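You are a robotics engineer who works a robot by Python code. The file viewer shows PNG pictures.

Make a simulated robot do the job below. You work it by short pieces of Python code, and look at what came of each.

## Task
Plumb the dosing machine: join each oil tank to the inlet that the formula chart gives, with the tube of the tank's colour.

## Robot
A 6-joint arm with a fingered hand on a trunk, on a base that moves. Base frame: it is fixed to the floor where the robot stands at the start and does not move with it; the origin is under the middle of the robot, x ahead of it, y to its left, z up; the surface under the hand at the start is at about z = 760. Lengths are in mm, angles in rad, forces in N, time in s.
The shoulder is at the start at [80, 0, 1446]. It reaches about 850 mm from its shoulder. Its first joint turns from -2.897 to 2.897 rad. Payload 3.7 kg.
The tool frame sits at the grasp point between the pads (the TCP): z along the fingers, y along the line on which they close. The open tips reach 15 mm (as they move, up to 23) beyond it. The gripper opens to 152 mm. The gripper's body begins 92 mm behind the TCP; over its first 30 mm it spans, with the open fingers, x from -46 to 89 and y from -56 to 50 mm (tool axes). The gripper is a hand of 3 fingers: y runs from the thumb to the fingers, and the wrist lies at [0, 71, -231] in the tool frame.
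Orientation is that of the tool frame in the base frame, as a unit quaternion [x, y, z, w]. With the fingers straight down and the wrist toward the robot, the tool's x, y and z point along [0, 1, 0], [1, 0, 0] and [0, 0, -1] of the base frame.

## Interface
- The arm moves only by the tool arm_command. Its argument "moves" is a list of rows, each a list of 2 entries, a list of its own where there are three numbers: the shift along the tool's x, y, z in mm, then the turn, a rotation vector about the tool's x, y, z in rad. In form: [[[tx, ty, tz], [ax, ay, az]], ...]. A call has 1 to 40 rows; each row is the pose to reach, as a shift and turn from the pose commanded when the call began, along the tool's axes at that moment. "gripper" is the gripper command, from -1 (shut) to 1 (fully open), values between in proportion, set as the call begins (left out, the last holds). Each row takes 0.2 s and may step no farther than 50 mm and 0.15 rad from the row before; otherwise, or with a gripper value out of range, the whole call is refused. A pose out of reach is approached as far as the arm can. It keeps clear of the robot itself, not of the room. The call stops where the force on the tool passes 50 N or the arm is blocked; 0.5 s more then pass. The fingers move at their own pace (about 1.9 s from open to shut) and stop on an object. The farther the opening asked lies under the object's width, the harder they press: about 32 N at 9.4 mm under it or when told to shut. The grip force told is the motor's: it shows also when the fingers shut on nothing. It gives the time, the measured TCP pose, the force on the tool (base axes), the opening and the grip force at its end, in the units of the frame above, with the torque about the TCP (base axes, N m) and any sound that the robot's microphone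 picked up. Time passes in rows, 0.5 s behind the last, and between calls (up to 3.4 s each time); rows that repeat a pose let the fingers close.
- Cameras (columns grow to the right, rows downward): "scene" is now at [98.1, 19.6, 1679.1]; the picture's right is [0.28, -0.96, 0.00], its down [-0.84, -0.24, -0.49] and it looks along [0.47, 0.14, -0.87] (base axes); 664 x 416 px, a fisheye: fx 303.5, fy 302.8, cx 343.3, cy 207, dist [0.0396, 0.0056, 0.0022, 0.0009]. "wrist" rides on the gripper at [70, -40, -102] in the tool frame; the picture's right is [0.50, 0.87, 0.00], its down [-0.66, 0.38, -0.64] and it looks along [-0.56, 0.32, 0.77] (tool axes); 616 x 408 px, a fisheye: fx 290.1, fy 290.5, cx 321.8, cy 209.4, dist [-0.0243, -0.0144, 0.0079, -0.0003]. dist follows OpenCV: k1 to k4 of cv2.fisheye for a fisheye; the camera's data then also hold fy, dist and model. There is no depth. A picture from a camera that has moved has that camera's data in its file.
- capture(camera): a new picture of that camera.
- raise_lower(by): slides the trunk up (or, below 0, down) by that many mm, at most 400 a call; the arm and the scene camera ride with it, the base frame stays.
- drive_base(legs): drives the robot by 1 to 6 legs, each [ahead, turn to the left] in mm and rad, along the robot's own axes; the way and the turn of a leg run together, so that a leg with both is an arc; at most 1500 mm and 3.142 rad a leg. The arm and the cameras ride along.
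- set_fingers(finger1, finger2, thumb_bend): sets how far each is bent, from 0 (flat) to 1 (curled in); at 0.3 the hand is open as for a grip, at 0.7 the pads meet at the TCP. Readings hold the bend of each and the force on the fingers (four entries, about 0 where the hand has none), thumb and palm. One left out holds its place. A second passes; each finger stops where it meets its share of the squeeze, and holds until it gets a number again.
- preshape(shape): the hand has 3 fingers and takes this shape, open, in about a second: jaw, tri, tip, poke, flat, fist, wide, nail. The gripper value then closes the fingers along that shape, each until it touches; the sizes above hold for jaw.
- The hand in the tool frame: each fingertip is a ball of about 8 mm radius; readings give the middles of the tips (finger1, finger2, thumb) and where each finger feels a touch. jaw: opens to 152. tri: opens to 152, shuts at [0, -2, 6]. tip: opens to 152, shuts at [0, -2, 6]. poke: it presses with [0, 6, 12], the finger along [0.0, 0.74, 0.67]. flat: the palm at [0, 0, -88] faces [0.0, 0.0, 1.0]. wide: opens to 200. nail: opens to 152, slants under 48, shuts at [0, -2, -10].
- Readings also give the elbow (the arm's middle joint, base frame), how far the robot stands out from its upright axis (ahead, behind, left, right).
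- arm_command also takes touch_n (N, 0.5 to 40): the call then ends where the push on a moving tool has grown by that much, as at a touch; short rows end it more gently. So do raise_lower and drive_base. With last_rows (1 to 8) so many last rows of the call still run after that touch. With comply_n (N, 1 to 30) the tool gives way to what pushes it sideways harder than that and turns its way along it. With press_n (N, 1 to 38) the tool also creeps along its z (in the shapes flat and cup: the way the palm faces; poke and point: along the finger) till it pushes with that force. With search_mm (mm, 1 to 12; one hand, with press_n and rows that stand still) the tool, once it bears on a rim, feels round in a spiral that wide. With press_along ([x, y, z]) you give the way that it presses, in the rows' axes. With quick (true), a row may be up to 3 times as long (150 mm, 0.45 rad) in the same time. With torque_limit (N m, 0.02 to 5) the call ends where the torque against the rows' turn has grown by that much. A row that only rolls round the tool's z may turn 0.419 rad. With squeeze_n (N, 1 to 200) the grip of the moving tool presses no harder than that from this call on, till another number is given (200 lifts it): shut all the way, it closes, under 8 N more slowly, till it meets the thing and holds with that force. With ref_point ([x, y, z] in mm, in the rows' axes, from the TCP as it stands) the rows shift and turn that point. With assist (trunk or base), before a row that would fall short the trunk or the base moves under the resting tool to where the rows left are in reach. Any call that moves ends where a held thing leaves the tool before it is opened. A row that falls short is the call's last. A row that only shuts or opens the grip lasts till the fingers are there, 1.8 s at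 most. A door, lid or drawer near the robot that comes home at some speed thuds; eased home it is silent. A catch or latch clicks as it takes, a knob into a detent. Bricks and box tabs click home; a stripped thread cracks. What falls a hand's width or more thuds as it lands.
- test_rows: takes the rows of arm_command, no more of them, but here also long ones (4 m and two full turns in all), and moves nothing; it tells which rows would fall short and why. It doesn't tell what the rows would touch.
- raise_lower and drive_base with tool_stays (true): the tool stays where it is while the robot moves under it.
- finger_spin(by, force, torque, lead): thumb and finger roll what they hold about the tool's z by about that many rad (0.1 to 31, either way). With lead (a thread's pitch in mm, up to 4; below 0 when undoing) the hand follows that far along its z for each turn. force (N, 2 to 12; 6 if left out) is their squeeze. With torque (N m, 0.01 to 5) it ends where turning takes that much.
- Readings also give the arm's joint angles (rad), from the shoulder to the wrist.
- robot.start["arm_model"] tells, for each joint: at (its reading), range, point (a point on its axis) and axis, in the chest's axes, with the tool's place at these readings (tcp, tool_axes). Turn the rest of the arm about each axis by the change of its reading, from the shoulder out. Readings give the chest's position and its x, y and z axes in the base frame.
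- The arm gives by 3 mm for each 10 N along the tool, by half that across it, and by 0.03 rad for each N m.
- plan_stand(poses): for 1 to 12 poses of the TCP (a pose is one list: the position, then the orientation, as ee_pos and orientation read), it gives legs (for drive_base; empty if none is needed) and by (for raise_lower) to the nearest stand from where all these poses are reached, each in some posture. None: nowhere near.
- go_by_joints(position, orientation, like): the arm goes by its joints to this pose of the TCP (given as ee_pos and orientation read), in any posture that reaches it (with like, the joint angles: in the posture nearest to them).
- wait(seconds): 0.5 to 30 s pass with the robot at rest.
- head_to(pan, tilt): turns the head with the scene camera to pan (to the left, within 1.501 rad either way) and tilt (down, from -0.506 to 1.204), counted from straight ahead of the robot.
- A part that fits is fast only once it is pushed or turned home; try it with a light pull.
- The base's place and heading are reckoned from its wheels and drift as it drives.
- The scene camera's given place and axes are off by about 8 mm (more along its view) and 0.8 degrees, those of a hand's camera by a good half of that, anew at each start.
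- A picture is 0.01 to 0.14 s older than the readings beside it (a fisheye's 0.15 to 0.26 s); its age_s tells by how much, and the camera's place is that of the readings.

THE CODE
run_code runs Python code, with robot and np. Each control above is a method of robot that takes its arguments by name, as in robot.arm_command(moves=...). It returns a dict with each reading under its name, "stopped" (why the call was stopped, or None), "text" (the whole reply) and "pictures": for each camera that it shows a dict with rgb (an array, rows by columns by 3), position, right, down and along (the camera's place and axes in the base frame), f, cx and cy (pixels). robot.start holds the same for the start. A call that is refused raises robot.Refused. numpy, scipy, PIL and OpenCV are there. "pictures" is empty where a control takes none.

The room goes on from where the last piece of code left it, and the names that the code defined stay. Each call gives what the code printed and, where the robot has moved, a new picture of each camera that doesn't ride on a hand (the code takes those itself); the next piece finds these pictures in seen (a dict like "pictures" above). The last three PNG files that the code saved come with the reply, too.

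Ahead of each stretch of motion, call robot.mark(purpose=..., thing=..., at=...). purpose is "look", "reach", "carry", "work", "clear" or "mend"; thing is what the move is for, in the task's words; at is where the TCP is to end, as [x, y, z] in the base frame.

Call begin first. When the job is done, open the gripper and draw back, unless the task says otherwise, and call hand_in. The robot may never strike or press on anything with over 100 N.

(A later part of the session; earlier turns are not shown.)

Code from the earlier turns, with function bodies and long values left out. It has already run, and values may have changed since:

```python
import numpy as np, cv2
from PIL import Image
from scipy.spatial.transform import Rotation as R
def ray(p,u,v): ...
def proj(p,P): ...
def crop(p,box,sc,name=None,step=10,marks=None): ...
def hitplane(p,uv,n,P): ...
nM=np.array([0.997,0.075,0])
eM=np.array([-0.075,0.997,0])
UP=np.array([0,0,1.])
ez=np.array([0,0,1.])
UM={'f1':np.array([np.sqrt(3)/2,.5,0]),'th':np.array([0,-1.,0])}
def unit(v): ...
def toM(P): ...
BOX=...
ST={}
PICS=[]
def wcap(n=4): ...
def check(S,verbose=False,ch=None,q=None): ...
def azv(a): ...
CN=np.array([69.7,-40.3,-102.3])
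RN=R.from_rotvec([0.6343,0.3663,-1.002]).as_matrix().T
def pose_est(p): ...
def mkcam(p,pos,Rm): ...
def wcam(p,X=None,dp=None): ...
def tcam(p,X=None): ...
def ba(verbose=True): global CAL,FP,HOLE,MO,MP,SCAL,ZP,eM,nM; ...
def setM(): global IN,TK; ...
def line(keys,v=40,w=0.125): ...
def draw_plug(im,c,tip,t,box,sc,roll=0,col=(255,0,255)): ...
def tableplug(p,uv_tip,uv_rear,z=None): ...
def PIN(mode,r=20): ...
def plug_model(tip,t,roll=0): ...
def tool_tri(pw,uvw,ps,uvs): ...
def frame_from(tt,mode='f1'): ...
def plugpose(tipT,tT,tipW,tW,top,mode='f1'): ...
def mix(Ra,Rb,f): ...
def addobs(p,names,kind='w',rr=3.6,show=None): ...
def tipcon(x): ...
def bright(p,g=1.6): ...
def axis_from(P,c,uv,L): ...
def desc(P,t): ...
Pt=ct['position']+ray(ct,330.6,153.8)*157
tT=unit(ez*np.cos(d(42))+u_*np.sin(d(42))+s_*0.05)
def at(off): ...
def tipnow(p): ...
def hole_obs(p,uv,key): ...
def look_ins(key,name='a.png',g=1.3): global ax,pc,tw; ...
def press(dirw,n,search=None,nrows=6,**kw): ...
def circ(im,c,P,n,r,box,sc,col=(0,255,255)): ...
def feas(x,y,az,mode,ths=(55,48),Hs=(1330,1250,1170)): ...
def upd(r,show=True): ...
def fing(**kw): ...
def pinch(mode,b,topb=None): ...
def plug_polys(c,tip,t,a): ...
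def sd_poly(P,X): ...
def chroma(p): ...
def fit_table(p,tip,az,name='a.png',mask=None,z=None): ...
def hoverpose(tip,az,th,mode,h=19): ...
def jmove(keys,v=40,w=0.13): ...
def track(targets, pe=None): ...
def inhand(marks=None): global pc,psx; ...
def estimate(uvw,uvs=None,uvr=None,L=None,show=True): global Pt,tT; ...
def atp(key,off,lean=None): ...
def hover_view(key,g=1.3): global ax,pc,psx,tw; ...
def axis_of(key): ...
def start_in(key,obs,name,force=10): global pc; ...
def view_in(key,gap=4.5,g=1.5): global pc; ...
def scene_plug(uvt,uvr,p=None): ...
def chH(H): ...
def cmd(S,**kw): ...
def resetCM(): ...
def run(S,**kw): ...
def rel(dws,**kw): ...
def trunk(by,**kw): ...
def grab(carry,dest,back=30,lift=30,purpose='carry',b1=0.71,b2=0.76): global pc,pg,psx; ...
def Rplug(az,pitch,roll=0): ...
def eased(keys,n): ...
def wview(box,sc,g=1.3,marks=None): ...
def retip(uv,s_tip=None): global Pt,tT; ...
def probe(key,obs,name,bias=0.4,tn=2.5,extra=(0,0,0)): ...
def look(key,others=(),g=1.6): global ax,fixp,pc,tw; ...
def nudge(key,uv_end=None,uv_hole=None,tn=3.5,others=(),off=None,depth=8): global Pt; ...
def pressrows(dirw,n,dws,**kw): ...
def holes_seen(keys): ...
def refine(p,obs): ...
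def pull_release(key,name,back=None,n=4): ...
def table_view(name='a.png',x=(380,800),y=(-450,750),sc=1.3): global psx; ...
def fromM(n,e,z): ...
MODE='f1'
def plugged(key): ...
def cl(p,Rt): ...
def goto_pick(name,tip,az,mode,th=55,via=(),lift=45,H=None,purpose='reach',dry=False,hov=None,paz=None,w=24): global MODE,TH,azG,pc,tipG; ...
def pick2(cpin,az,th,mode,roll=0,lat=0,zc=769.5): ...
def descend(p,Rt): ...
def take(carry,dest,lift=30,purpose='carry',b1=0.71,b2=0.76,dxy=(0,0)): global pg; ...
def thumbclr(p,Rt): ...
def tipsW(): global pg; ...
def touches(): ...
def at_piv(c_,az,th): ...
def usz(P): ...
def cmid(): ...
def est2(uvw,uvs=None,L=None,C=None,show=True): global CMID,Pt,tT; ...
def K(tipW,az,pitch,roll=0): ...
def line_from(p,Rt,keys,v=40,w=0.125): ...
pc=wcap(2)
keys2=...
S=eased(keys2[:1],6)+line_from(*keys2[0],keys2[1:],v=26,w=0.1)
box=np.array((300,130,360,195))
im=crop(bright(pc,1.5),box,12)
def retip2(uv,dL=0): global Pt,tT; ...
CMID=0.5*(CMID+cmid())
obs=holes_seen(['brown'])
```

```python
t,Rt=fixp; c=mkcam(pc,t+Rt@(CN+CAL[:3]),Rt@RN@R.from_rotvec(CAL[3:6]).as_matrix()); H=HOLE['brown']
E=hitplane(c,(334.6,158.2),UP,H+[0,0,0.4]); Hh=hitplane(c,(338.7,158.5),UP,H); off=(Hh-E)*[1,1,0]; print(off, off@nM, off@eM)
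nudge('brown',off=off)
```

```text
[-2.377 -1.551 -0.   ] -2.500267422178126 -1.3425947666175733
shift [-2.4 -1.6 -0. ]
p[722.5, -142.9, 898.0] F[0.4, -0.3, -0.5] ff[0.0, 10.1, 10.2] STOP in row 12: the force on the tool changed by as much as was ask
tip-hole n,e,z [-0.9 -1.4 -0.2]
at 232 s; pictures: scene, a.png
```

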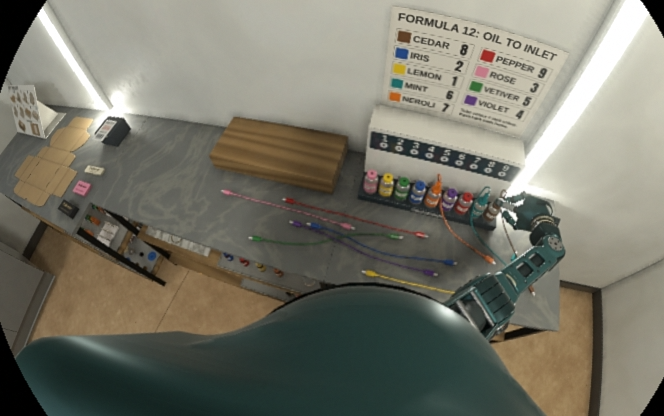

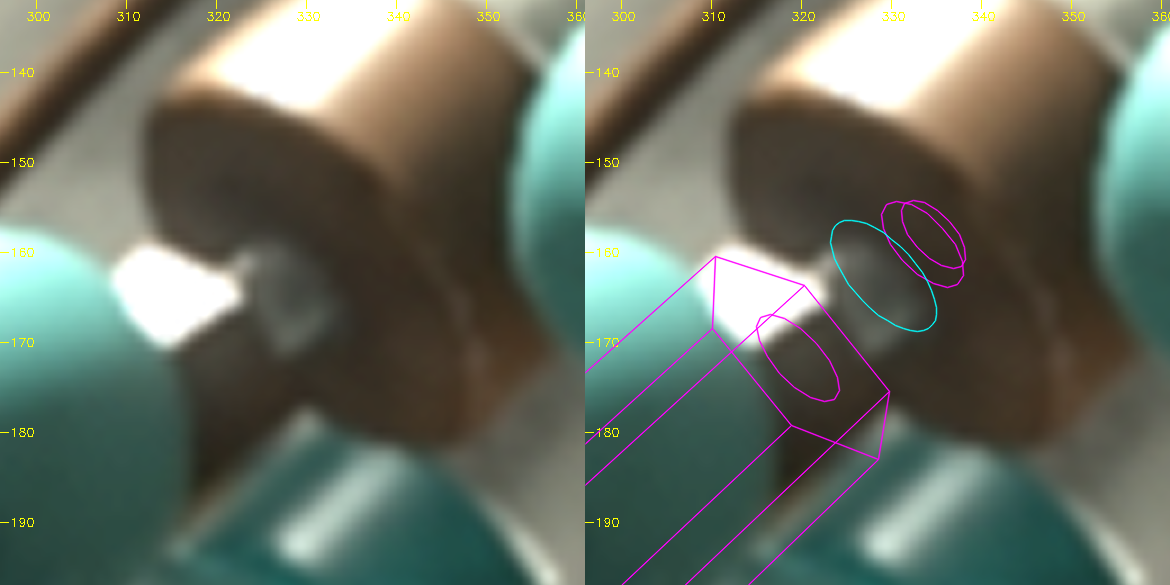

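```python
resetCM(); z0=ST['p'][2]
r=pressrows(-UP,13,[azv(200)*1.5*min(1,k/4) for k in range(1,11)]); touches(); print('sunk',round(z0-ST['p'][2],1)); look('brown')
```

```text
p[721.4, -143.5, 888.6] F[-1.5, 1.8, 10.6] ff[0.0, 11.9, 10.0]
1 touch u,s,z [-0.8 -5.2  1.3] | 5.4 world [ 4.4 -3.2  0.2]
2 touch u,s,z [-4.3  2.8  9.1] | 10.4 world [ 6.   7.9 -3.4]
sunk 9.4
tip-hole n,e,z [-2.2 -2.5 -9.1]
at 234 s; pictures: scene, a.png
```

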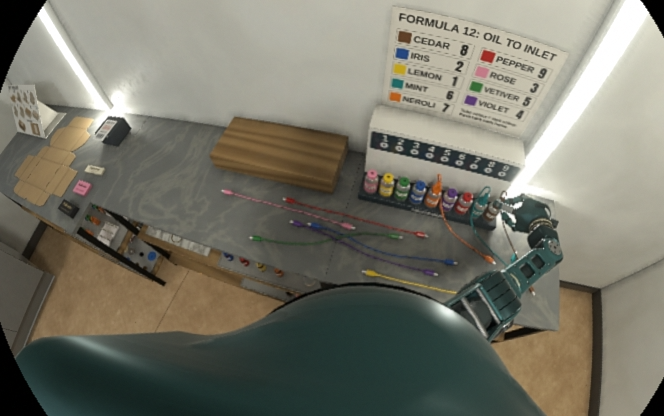

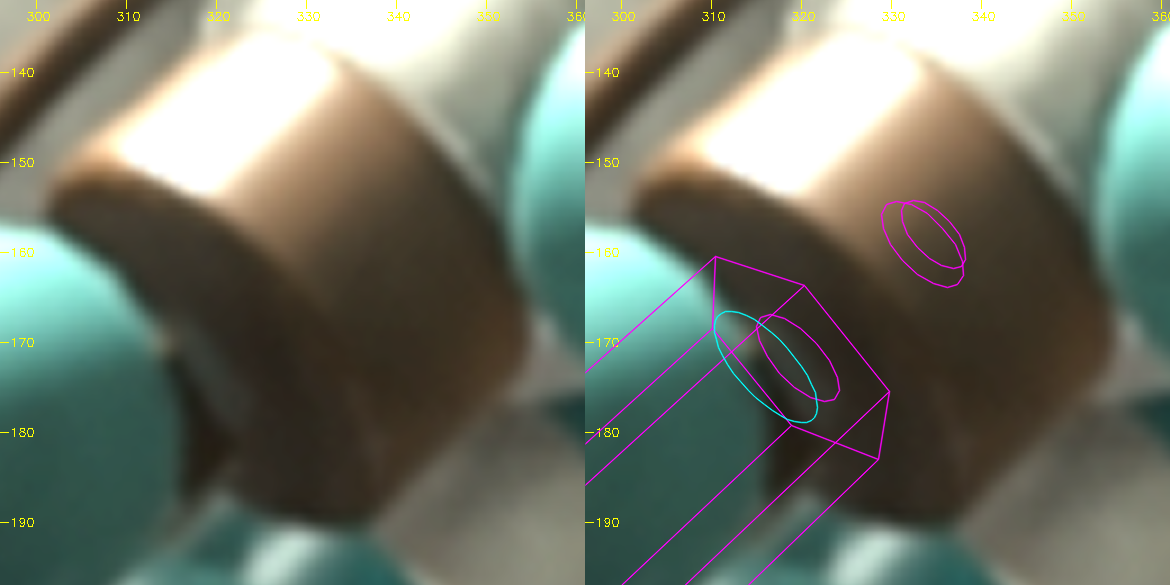

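```python
def unload(a):
    F=np.array(ST['r']['wrist_force']); f=-F@a
    if f>2: resetCM(); rel([-a*f/1.25*k for k in(.5,.9,1)])
    resetCM()
def shoulder(key,h=40.5):
    a=axis_of(key); unload(a); pinch(MODE,0.645); global pc
    pc=wcap(2); t,Rt=pose_est(pc); mid=PIN(MODE,9.5)
    goal=HOLE[key]-a*h-Rt@mid; dv=goal-t; print('move',dv.round(1)); resetCM()
    ax_=a*(dv@a); rel([ax_*k+(dv-ax_)*k*k for k in(.2,.55,.87,1)])
    pinch(MODE,0.72); touches(); look(key)
shoulder('brown')
Image.fromarray(crop(bright(pc,1.5),(250,90,390,230),6)).save('b.png')
```

```text
p[722.6, -143.7, 891.6] F[-1.1, 0.6, -1.0] ff[0.0, 12.2, 11.3]
p[723.4, -144.2, 890.5] F[0.1, -0.4, -0.1] ff[0.0, 0.0, 0.1]
move [ 2.9  9.3 22.3]
p[724.4, -134.3, 913.9] F[0.2, 0.3, 0.1] ff[0.1, 0.0, 0.0]
p[725.0, -134.6, 914.5] F[1.4, 0.3, 2.0] ff[0.0, 0.0, 0.1]
no touch
tip-hole n,e,z [ 2.1  5.6 16.4]
at 238 s; pictures: scene, a.png, b.png
```

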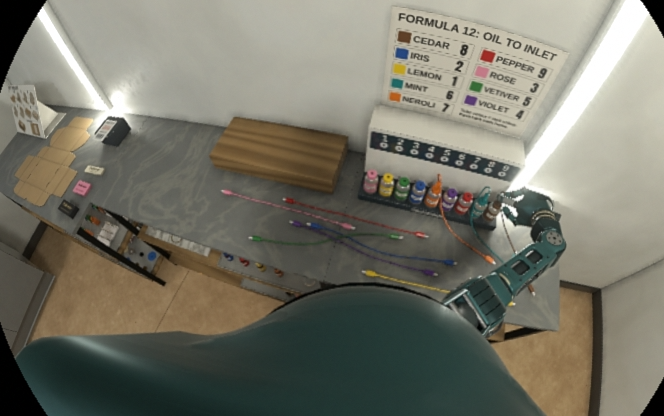

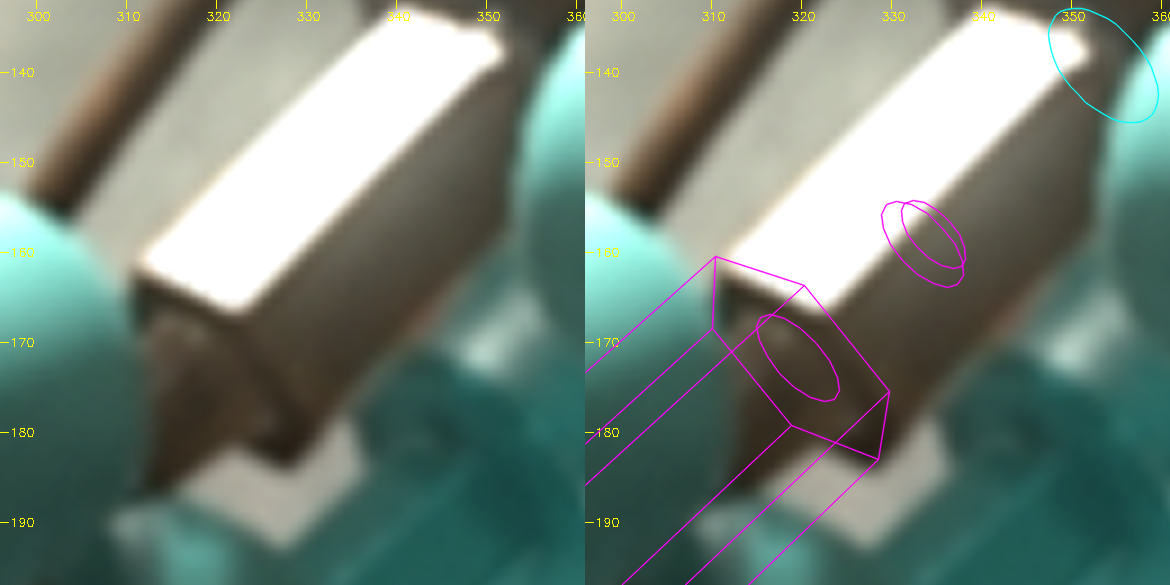

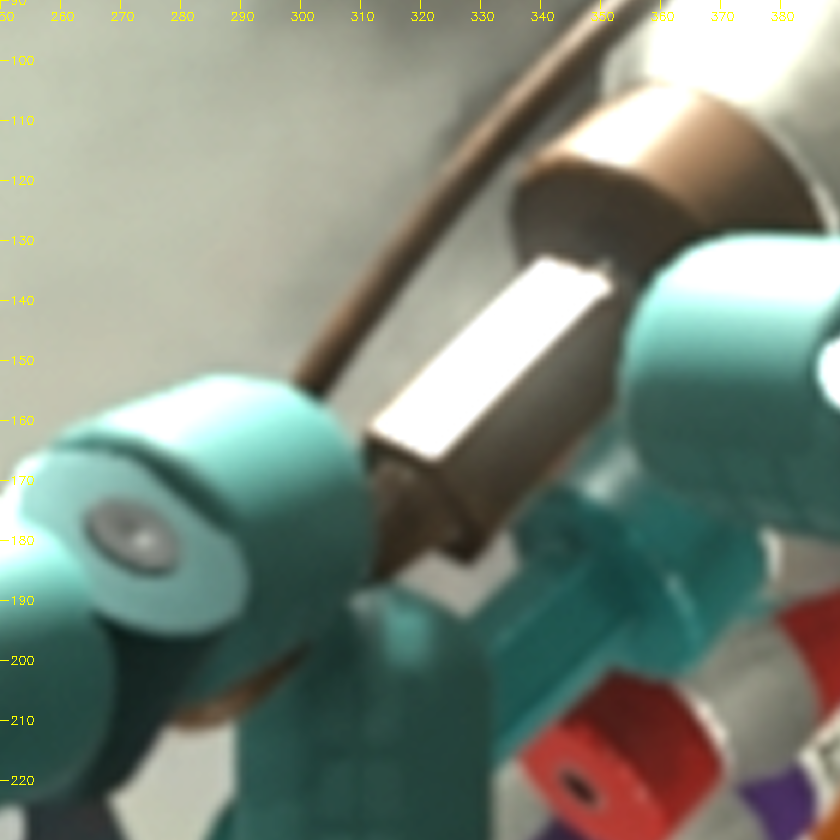

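```python
resetCM(); z0=ST['p'][2]
r=pressrows(-UP,18,[azv(200)*1.5*min(1,k/5) for k in range(1,11)]); touches(); print('sunk',round(z0-ST['p'][2],1)); pc=wcap(3)
Image.fromarray(crop(bright(pc,1.5),(250,90,390,230),6)).save('b.png')
```

```text
p[724.7, -133.6, 907.0] F[-2.0, 3.8, 17.1] ff[0.0, 18.8, 0.4]
1 touch u,s,z [ 4.2 -1.1  7.5] | 8.7 world [ 3.1  0.2 -8.1]
sunk 7.5
at 241 s; pictures: scene, b.png
```

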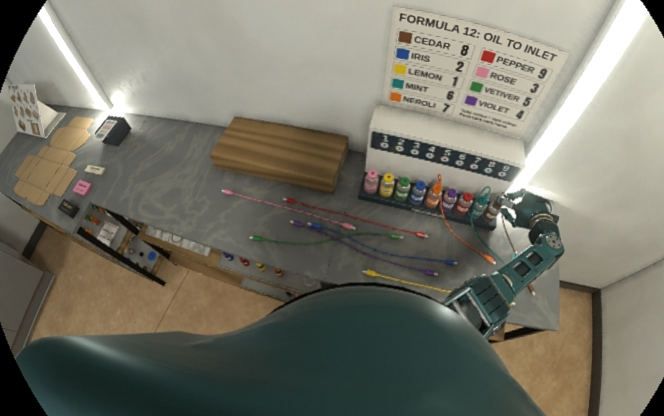

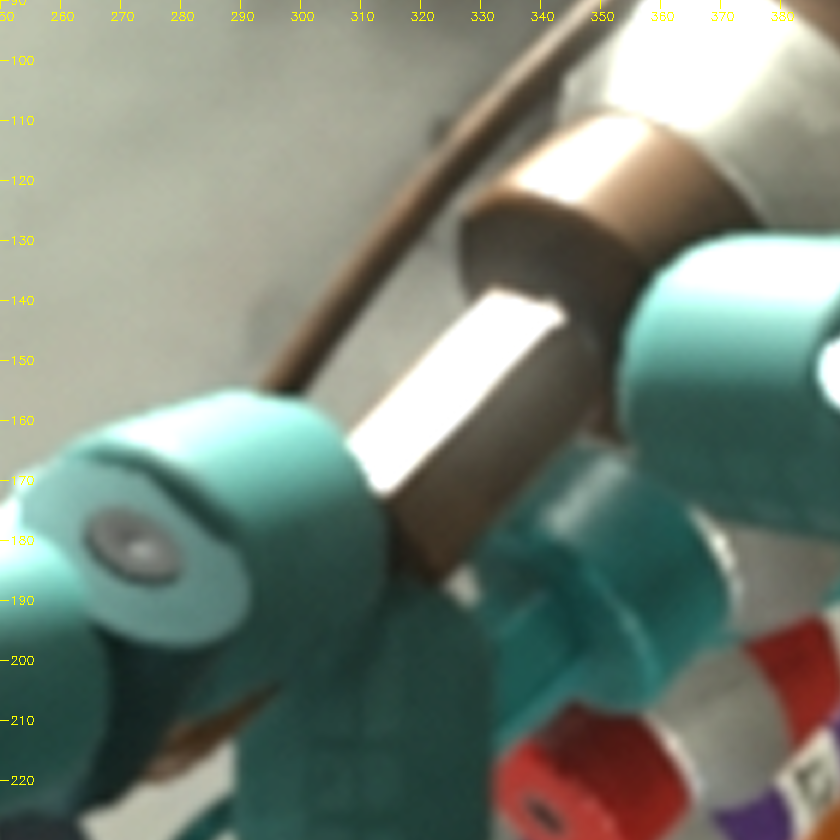

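```python
def depth_views(key,p_,depths=(8.7,6,4),box=(290,100,380,200),others=(),sc=6,roll=0):
    t,Rt=refine(p_,others) if others else pose_est(p_); c=mkcam(p_,t+Rt@(CN+CAL[:3]),Rt@RN@R.from_rotvec(CAL[3:6]).as_matrix()); a=axis_of(key); box=np.array(box); ims=[]
    for k in depths:
        im=crop(bright(p_,1.5),box,sc); draw_plug(im,c,HOLE[key]+a*k,a,box,sc,roll); circ(im,c,HOLE[key],a,13,box,sc); cv2.putText(im,str(k),(40,60),0,1,(0,255,0),2); ims.append(im)
    return np.hstack(ims)
Image.fromarray(np.vstack([depth_views('brown',PICS[-2]),depth_views('brown',PICS[-1])])).save('a.png')
```

```text
at 241 s; pictures: a.png
```

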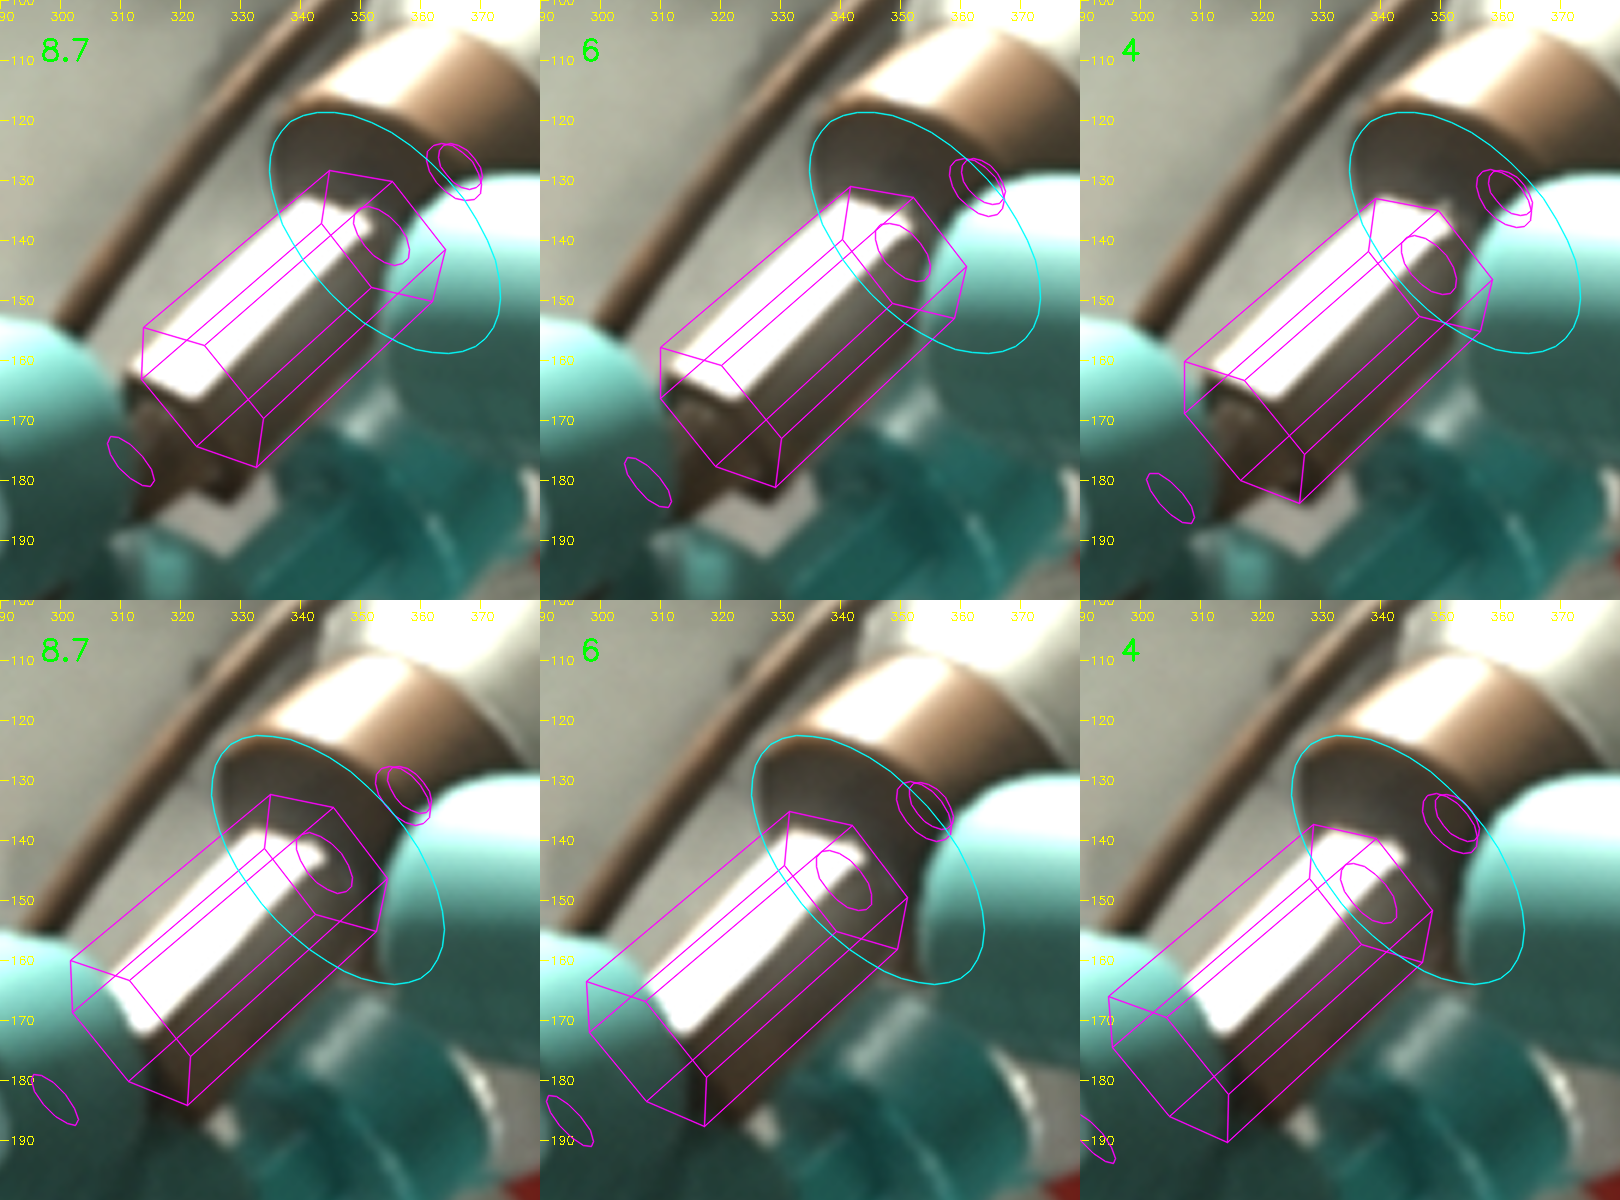

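```python
print([(i,PICS[i]['tp'].round().tolist()) for i in list(range(22,32))+[49,50,51,52]])
Image.fromarray(np.vstack([depth_views('orange',PICS[i],box=(280,100,370,200),sc=5) for i in(26,28,29)])).save('a.png')
```

```text
[(22, [712.0, 48.0, 899.0]), (23, [710.0, 48.0, 893.0]), (24, [711.0, 47.0, 894.0]), (25, [711.0, 47.0, 894.0]), (26, [714.0, 52.0, 912.0]), (27, [714.0, 53.0, 905.0]), (28, [713.0, 49.0, 890.0]), (29, [714.0, 48.0, 891.0]), (30, [671.0, 15.0, 956.0]), (31, [483.0, -326.0, 801.0]), (49, [721.0, -95.0, 897.0]), (50, [719.0, -97.0, 893.0]), (51, [720.0, -97.0, 886.0]), (52, [673.0, -109.0, 945.0])]
at 241 s; pictures: a.png
```

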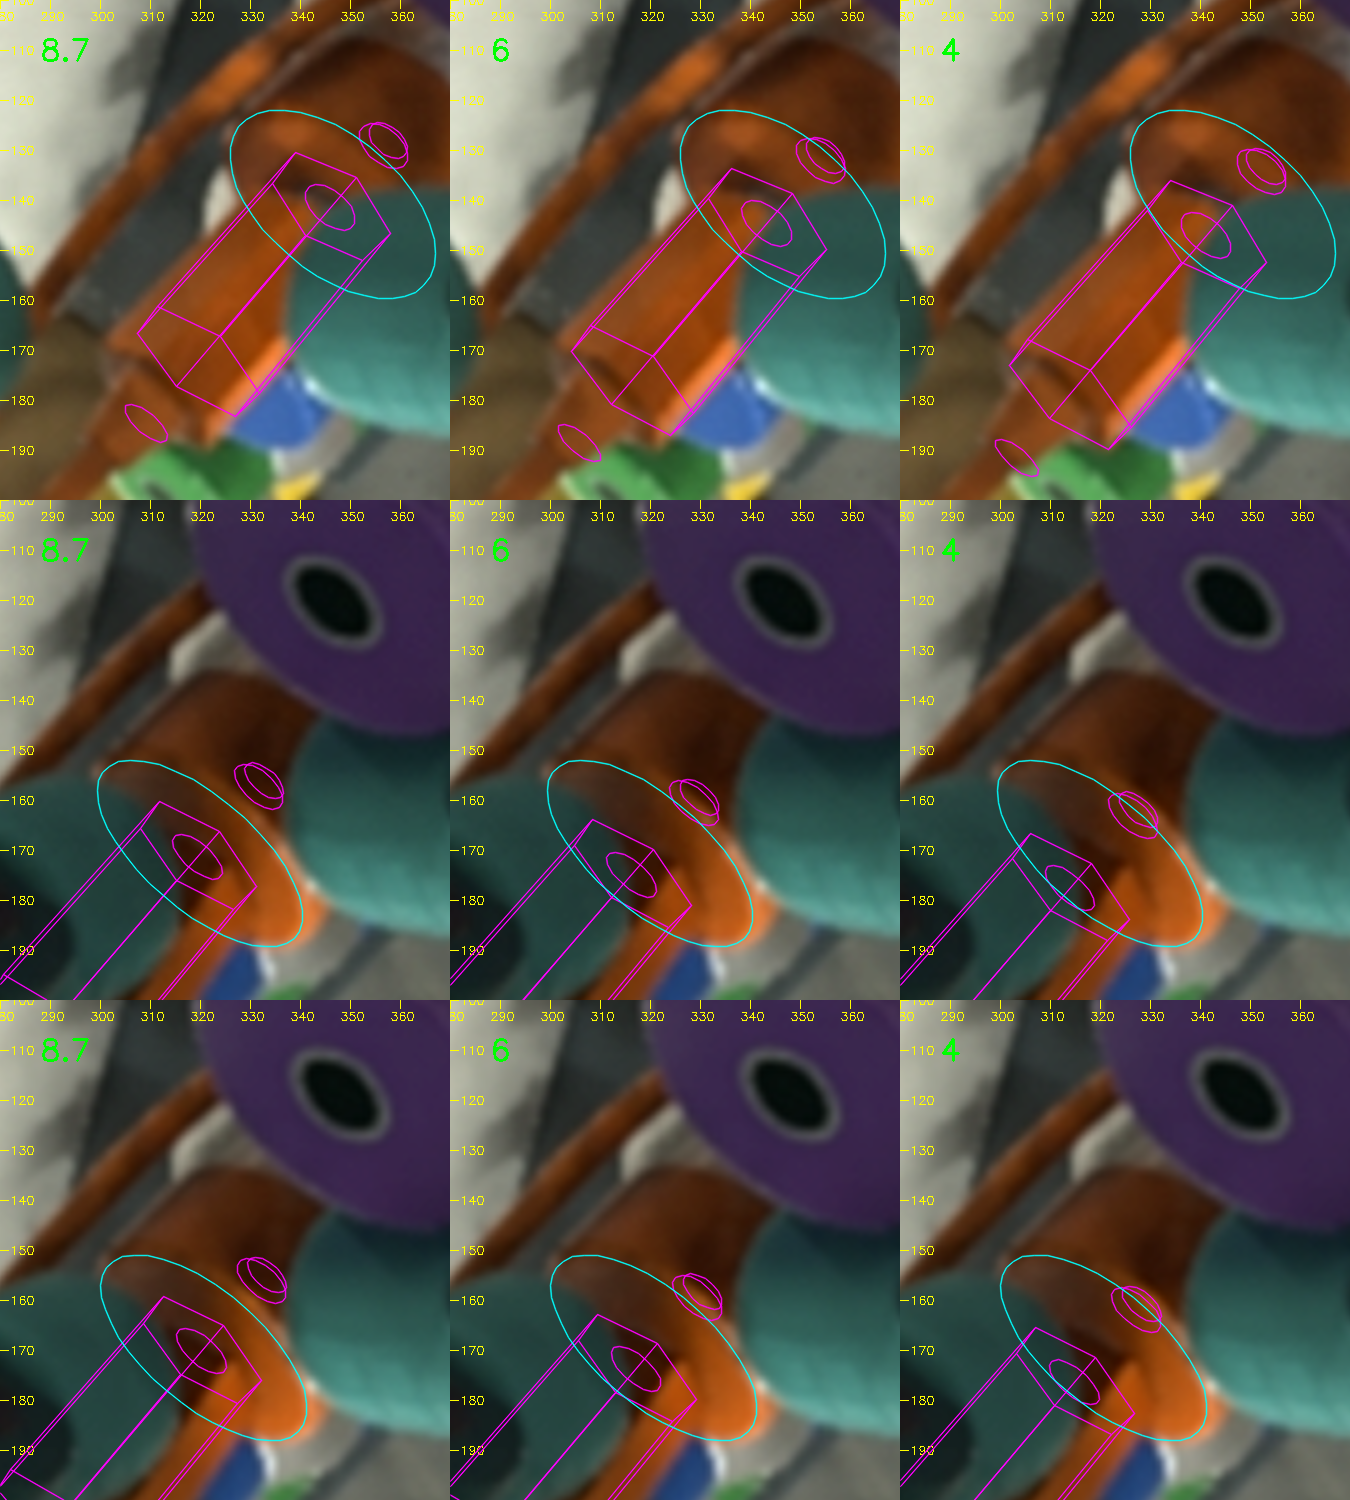

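```python
resetCM(); z0=ST['p'][2]
r=pressrows(-UP,24,[np.array([0.3,-0.3,0])*min(1,k/4) for k in range(1,8)]); touches(); print('sunk',round(z0-ST['p'][2],1)); pc=wcap(3)
Image.fromarray(depth_views('brown',pc,box=(280,100,370,200))).save('b.png')
```

```text
p[723.5, -133.8, 902.9] F[-0.8, 6.0, 23.0] ff[0.0, 24.3, 3.8] HEARD snap
1 touch u,s,z [4.7 0.5 7.7] | 9.0 world [ 2.1  1.3 -8.7]
2 touch u,s,z [3.3 1.2 4.8] | 5.9 world [ 0.6  1.4 -5.7]
sunk 4.1
at 243 s; pictures: scene, b.png
```

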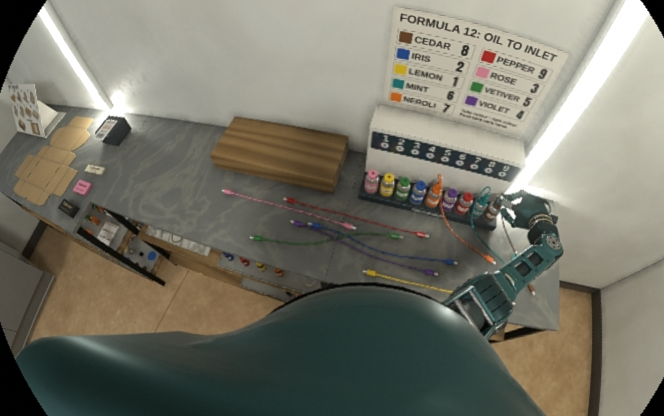

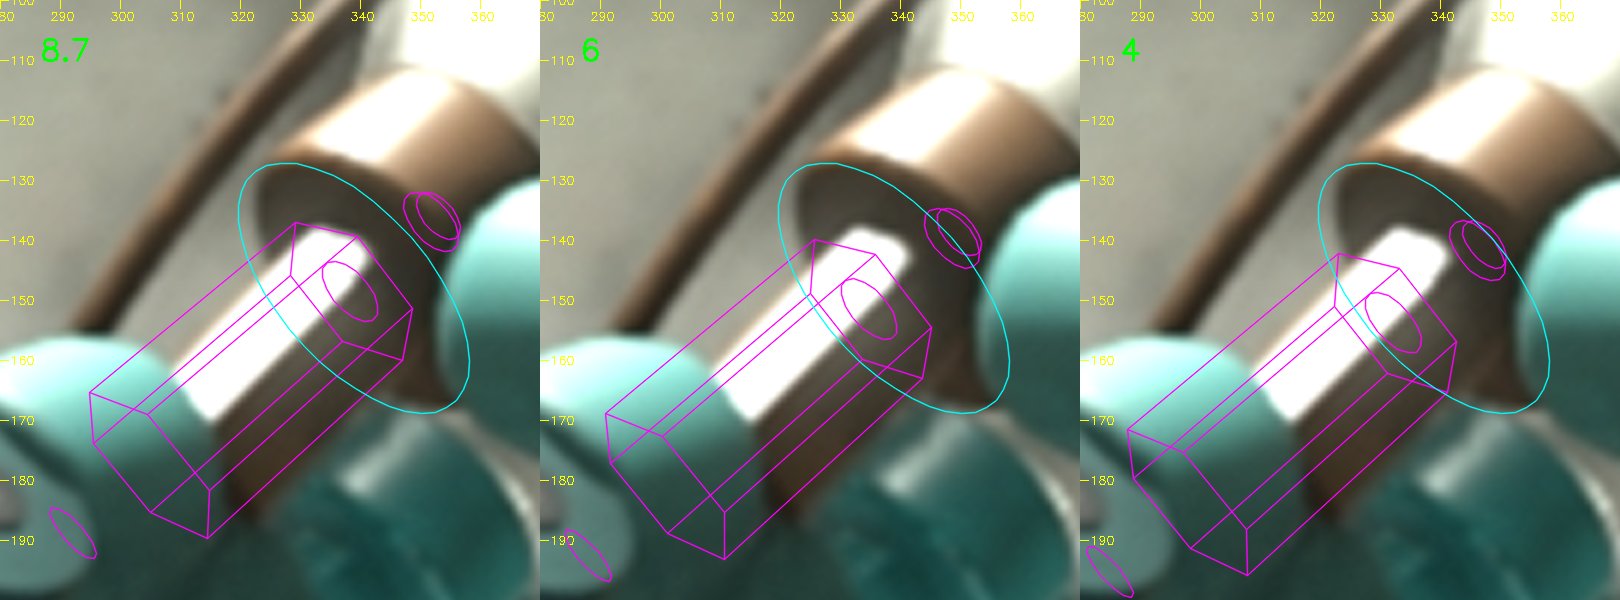

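```python
resetCM(); rel([np.array([-0.3,2.5,16])*k for k in(.4,.8,1)]); resetCM()
pinch('f1',0.78); touches(); pc=wcap(2)
Image.fromarray(crop(bright(pc,1.5),(250,90,390,230),6)).save('b.png')
```

```text
p[724.2, -134.4, 904.6] F[1.5, 0.3, 1.1] ff[0.0, 2.4, 0.8]
p[725.1, -133.4, 904.0] F[3.0, 0.6, 0.9] ff[0.0, 9.2, 7.0]
1 touch u,s,z [ 3.2 -0.7  7.4] | 8.1 world [ 3.3  0.9 -7.3]
2 touch u,s,z [1.1 1.  6.5] | 6.7 world [ 2.7  2.8 -5.4]
at 245 s; pictures: scene, b.png
```

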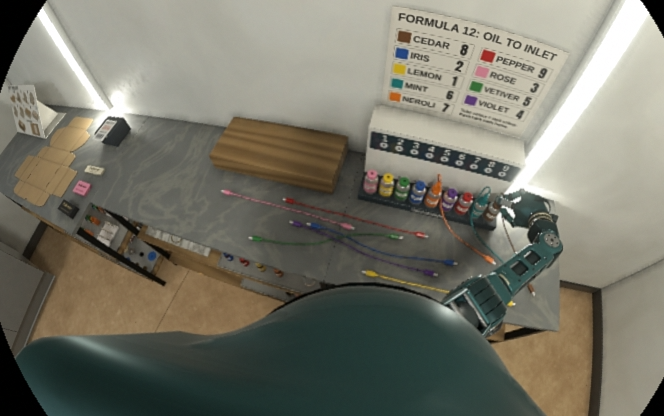

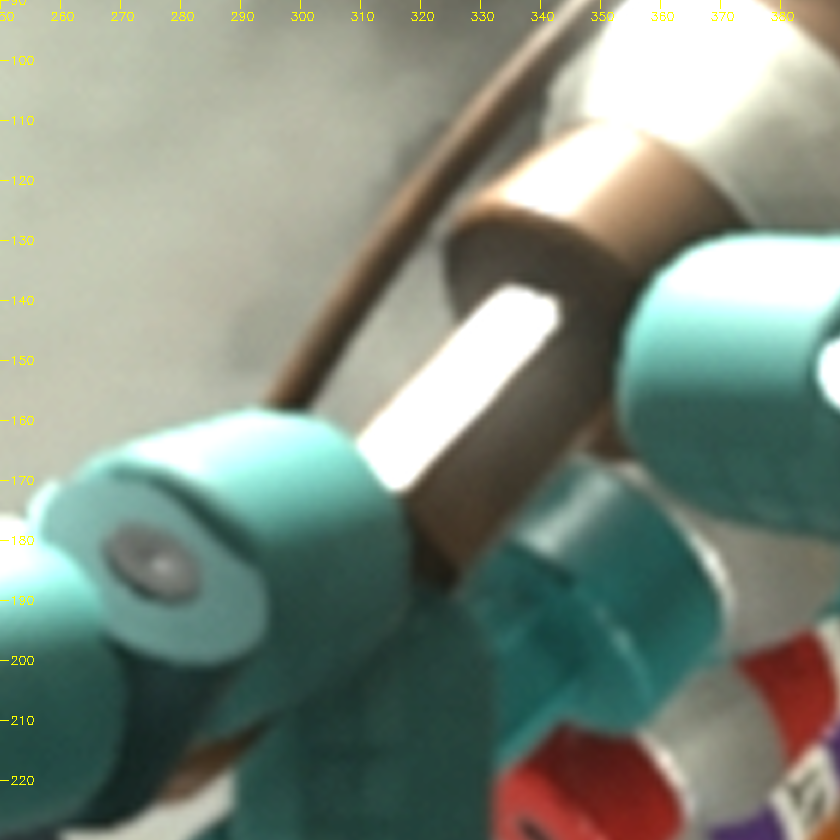

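```python
resetCM(); z0=ST['p'][2]
r=rel([[0,0,k] for k in(1,2.2,3.4,4.6,5.8,7)],touch_n=3.5); touches(); print('rose',round(ST['p'][2]-z0,1)); pc=wcap(2)
Image.fromarray(depth_views('brown',pc,box=(290,100,380,200))).save('b.png')
```

```text
p[724.2, -131.5, 906.5] F[3.5, 0.9, -1.1] ff[0.1, 6.2, 0.0]
1 touch u,s,z [ 2.8 -1.1  4.9] | 5.8 world [ 2.1 -0.3 -5.4]
rose 2.5
at 246 s; pictures: scene, b.png
```

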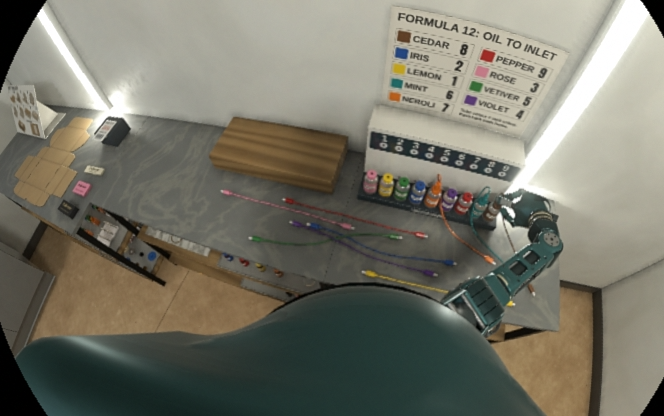

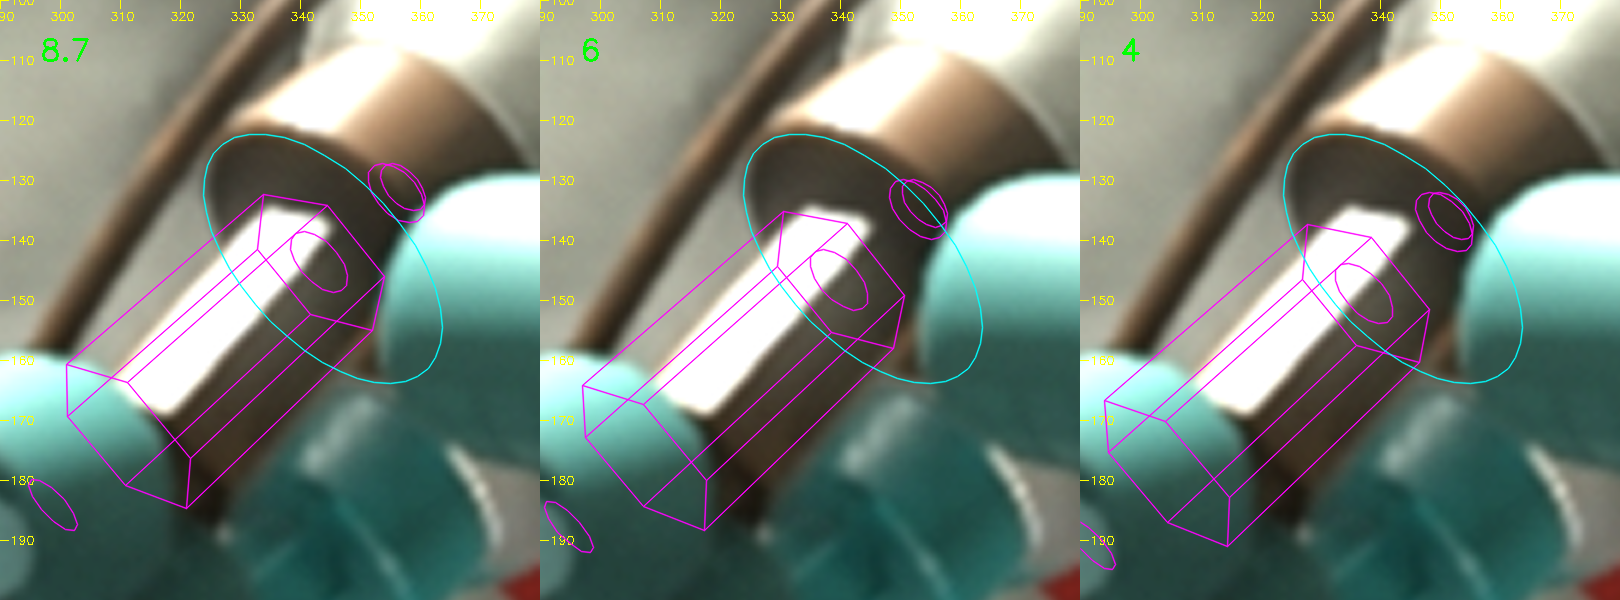

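```python
def body_pull(key,name,back,h=18):
    global pc
    a=axis_of(key); pinch(MODE,0.635); pc=wcap(1); t,Rt=pose_est(pc); mid=PIN(MODE,14)
    dv=HOLE[key]-a*h-Rt@mid-t; print('move',dv.round(1)); resetCM(); rel([dv*k for k in(.25,.6,.9,1)],touch_n=4)
    pinch(MODE,0.715); touches(); resetCM()
    return pull_release(key,name,back)
ok=body_pull('brown','brown tube',[-45,-45,55]); plugged('brown')
table_view('b.png')
```

```text
p[723.3, -133.8, 912.0] F[0.7, 0.5, 0.7] ff[0.1, 0.0, 0.1]
move [  1.3  -2.8 -22.7]
p[726.6, -135.0, 890.4] F[0.5, -0.2, 0.7] ff[0.0, 0.1, 0.0]
p[733.7, -141.4, 891.7] F[14.2, -6.9, 3.3] ff[0.0, 7.2, 20.4]
1 touch u,s,z [-0.6  1.  -5.1] | 5.2 world [-3.4 -0.9  3.8]
2 touch u,s,z [-0.3  5.  -0.1] | 5.0 world [-3.   4.1 -0.2]
p[727.2, -134.2, 894.0] F[9.3, 1.3, 2.3] ff[0.1, 10.7, 18.9] STOP in row 3: the held thing left the tool; the commanded pose is 
pull moved 2.3 F along -2.3
NOT HELD?
at 251 s; pictures: scene, b.png
```

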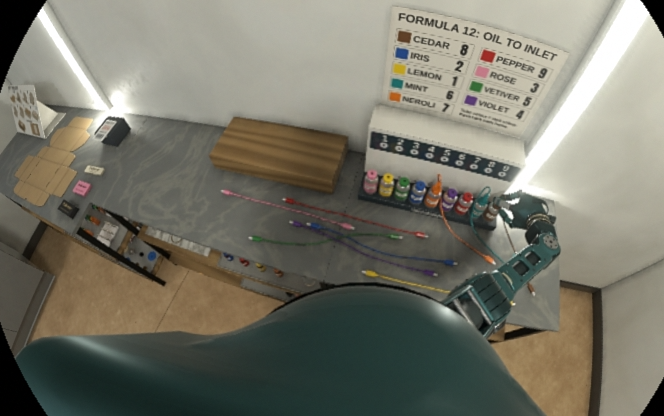

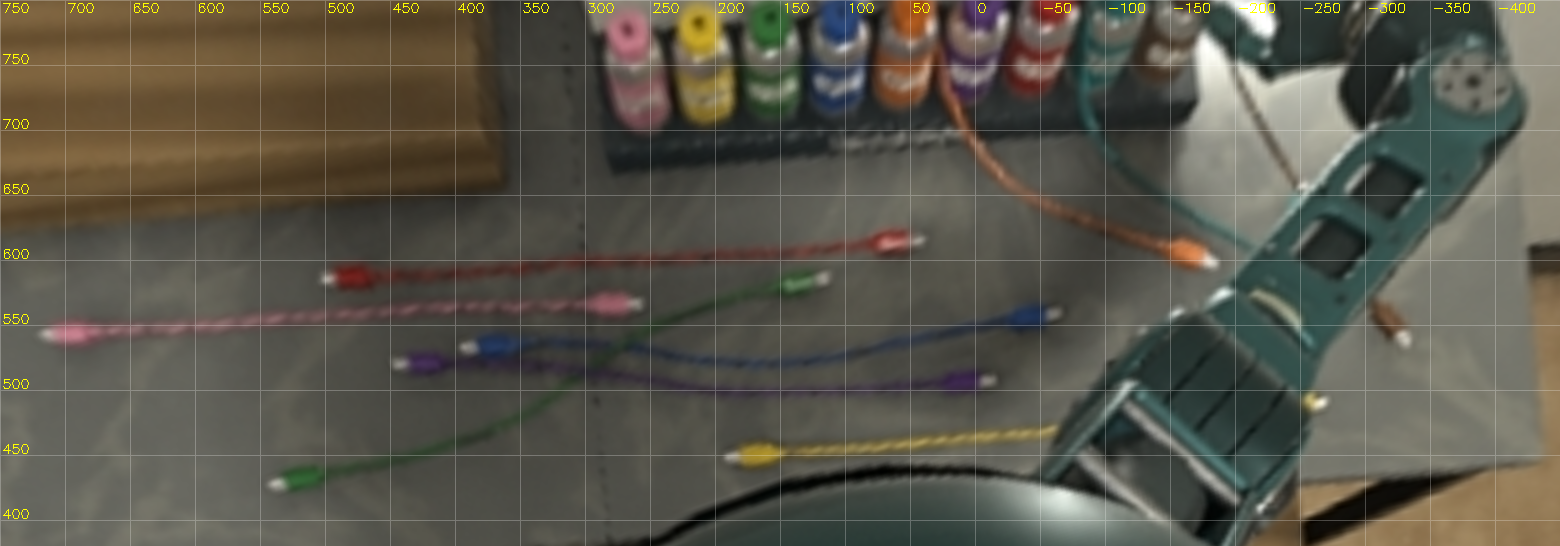

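```python
pc=wcap(3); touches(); print(ST['tips'],ST['r']['bend'])
t,Rt=pose_est(pc); print('tips vs hole',[(toM(Rt@x+t)-toM(HOLE['brown'])).round(1).tolist() for x in ST['tips']])
Image.fromarray(np.hstack([crop(bright(pc,1.5),(240,100,380,240),5),depth_views('brown',pc,(8,),box=(240,100,380,240),sc=5)])).save('a.png')
```

```text
1 touch u,s,z [ 1.8 -5.7 -0.5] | 6.0 world [ 2.3 -5.5 -0.4]
2 touch u,s,z [ 1.2  3.9 -1.6] | 4.4 world [-4.   1.8 -0.1]
[[ 27.6  16.3   6. ]
 [-10.4   6.4   7.6]
 [  1.  -10.    6.9]] [0.58, 0.67, 0.7]
tips vs hole [[-16.7, -14.5, -5.6], [-0.7, 11.3, 19.4], [8.9, -6.2, 20.5]]
at 251 s; pictures: a.png
```

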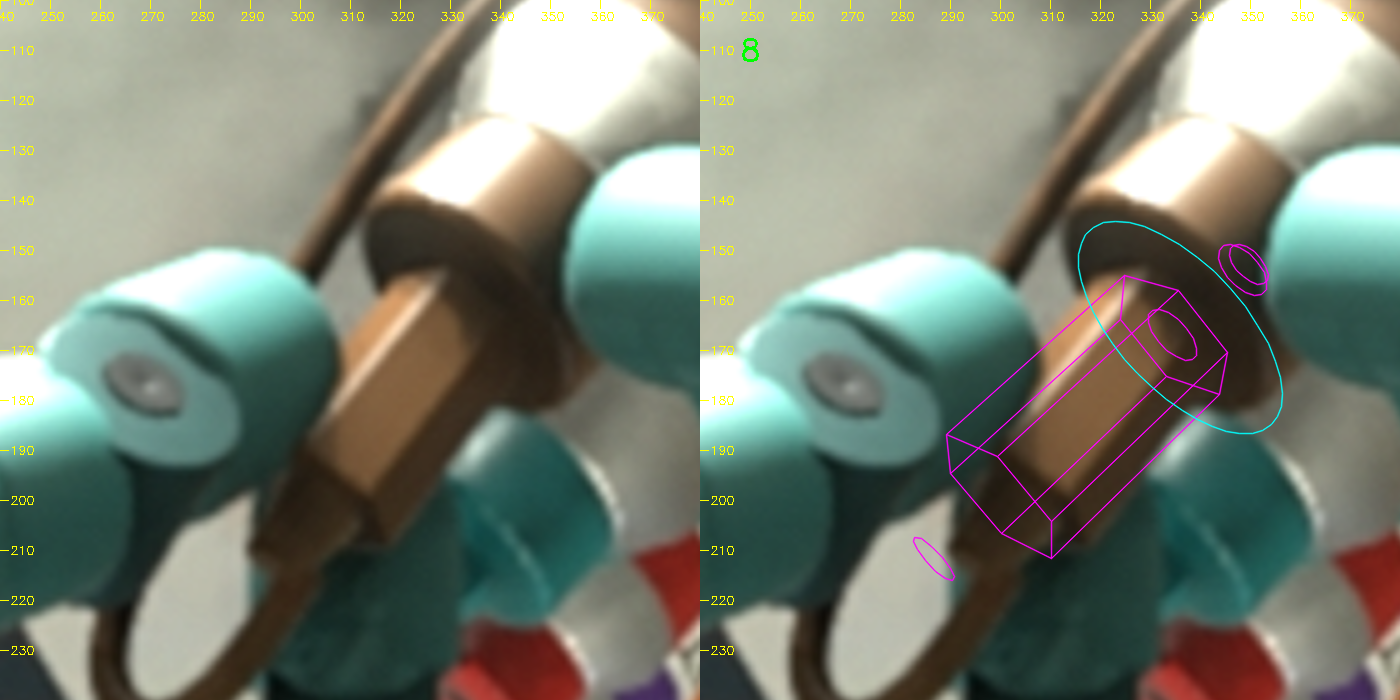

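```python
resetCM(); z0=ST['p'][2]
r=rel([[1.5,0.3,1.2],[3,0.6,3],[4,0.8,5],[4.5,0.9,6.5],[4.5,0.9,6.5],[4.5,0.9,6.5]]); touches(); print('rose',round(ST['p'][2]-z0,1)); pc=wcap(2)
Image.fromarray(np.hstack([crop(bright(pc,1.5),(240,100,380,240),5),depth_views('brown',pc,(8,),box=(240,100,380,240),sc=5)])).save('a.png')
```

```text
p[734.4, -133.9, 896.4] F[1.6, -0.9, -0.7] ff[8.7, 11.7, 0.0] STOP in row 6: the held thing left the tool; the commanded pose is 
0 touch u,s,z [1.  4.3 7.8] | 9.0 world [ 1.5  5.9 -6.6]
1 touch u,s,z [ 3.2 -0.9 -2.8] | 4.3 world [-2.7 -3.3 -0.2]
rose 2.4
at 253 s; pictures: scene, a.png
```

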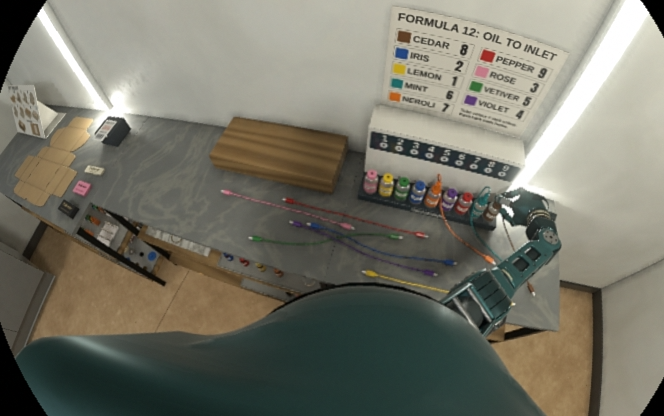

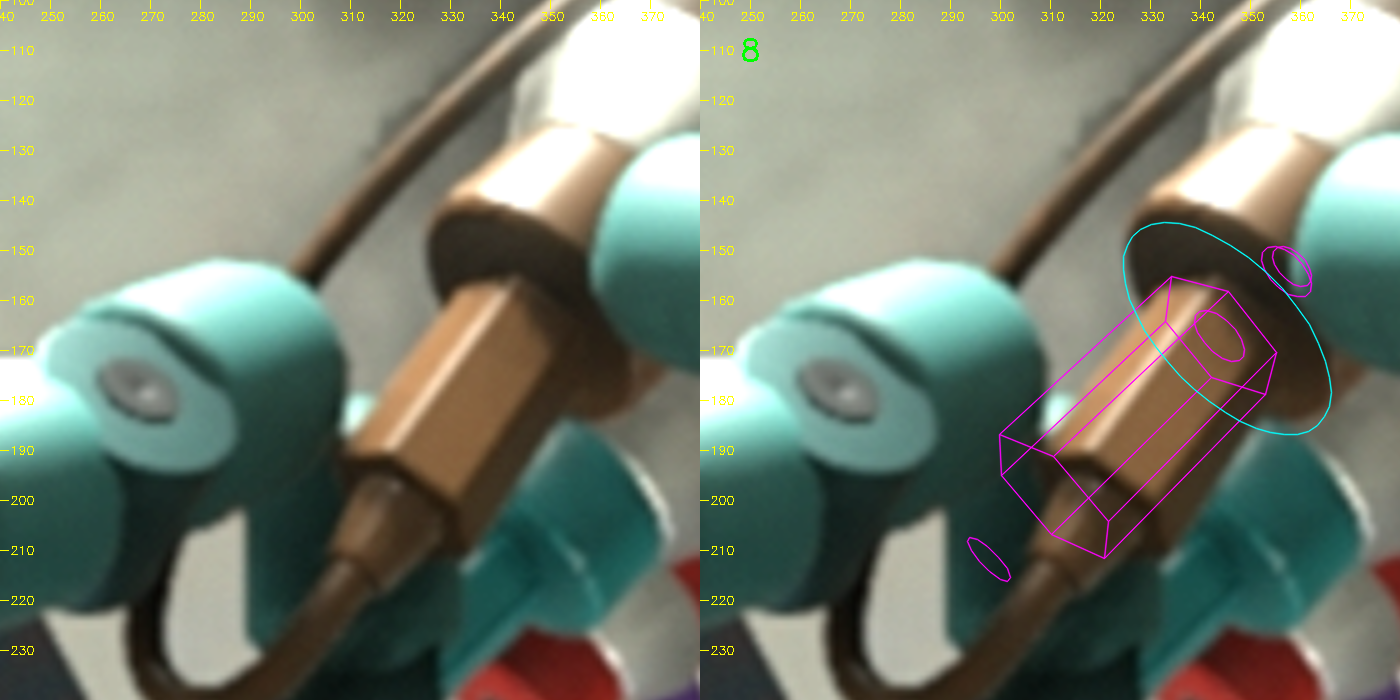

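```python
robot.mark(purpose='clear',thing='brown tube',at=(ST['p']+[-55,-45,55]).round().tolist())
fing(finger1=0.56,finger2=0.61,thumb_bend=0.61); resetCM(); R_=ST['R'].copy(); p_=ST['p'].copy()
S=line([(p_+[-9,-3,14],R_),(p_+[-55,-45,55],R_)],v=25)
BOX.pop('p_brown',None)
if check(S): run(S)
plugged('brown'); pc=wcap(3)
Image.fromarray(depth_views('brown',pc,(8.7,5),box=(300,60,420,200),sc=6)).save('a.png'); table_view('b.png')
```

```text
p[733.0, -134.8, 903.5] F[0.0, -1.4, 3.1] ff[0.1, 0.1, 0.0]
rows 6 margin 0.47 clear 22.7 dq 0.12 q end [ 0.932  0.625  0.     1.06   1.164 -0.954  2.534]
p[677.4, -180.6, 952.8] F[0.0, 0.3, 0.2] ff[0.1, 0.0, 0.0]
at 256 s; pictures: scene, a.png, b.png
```

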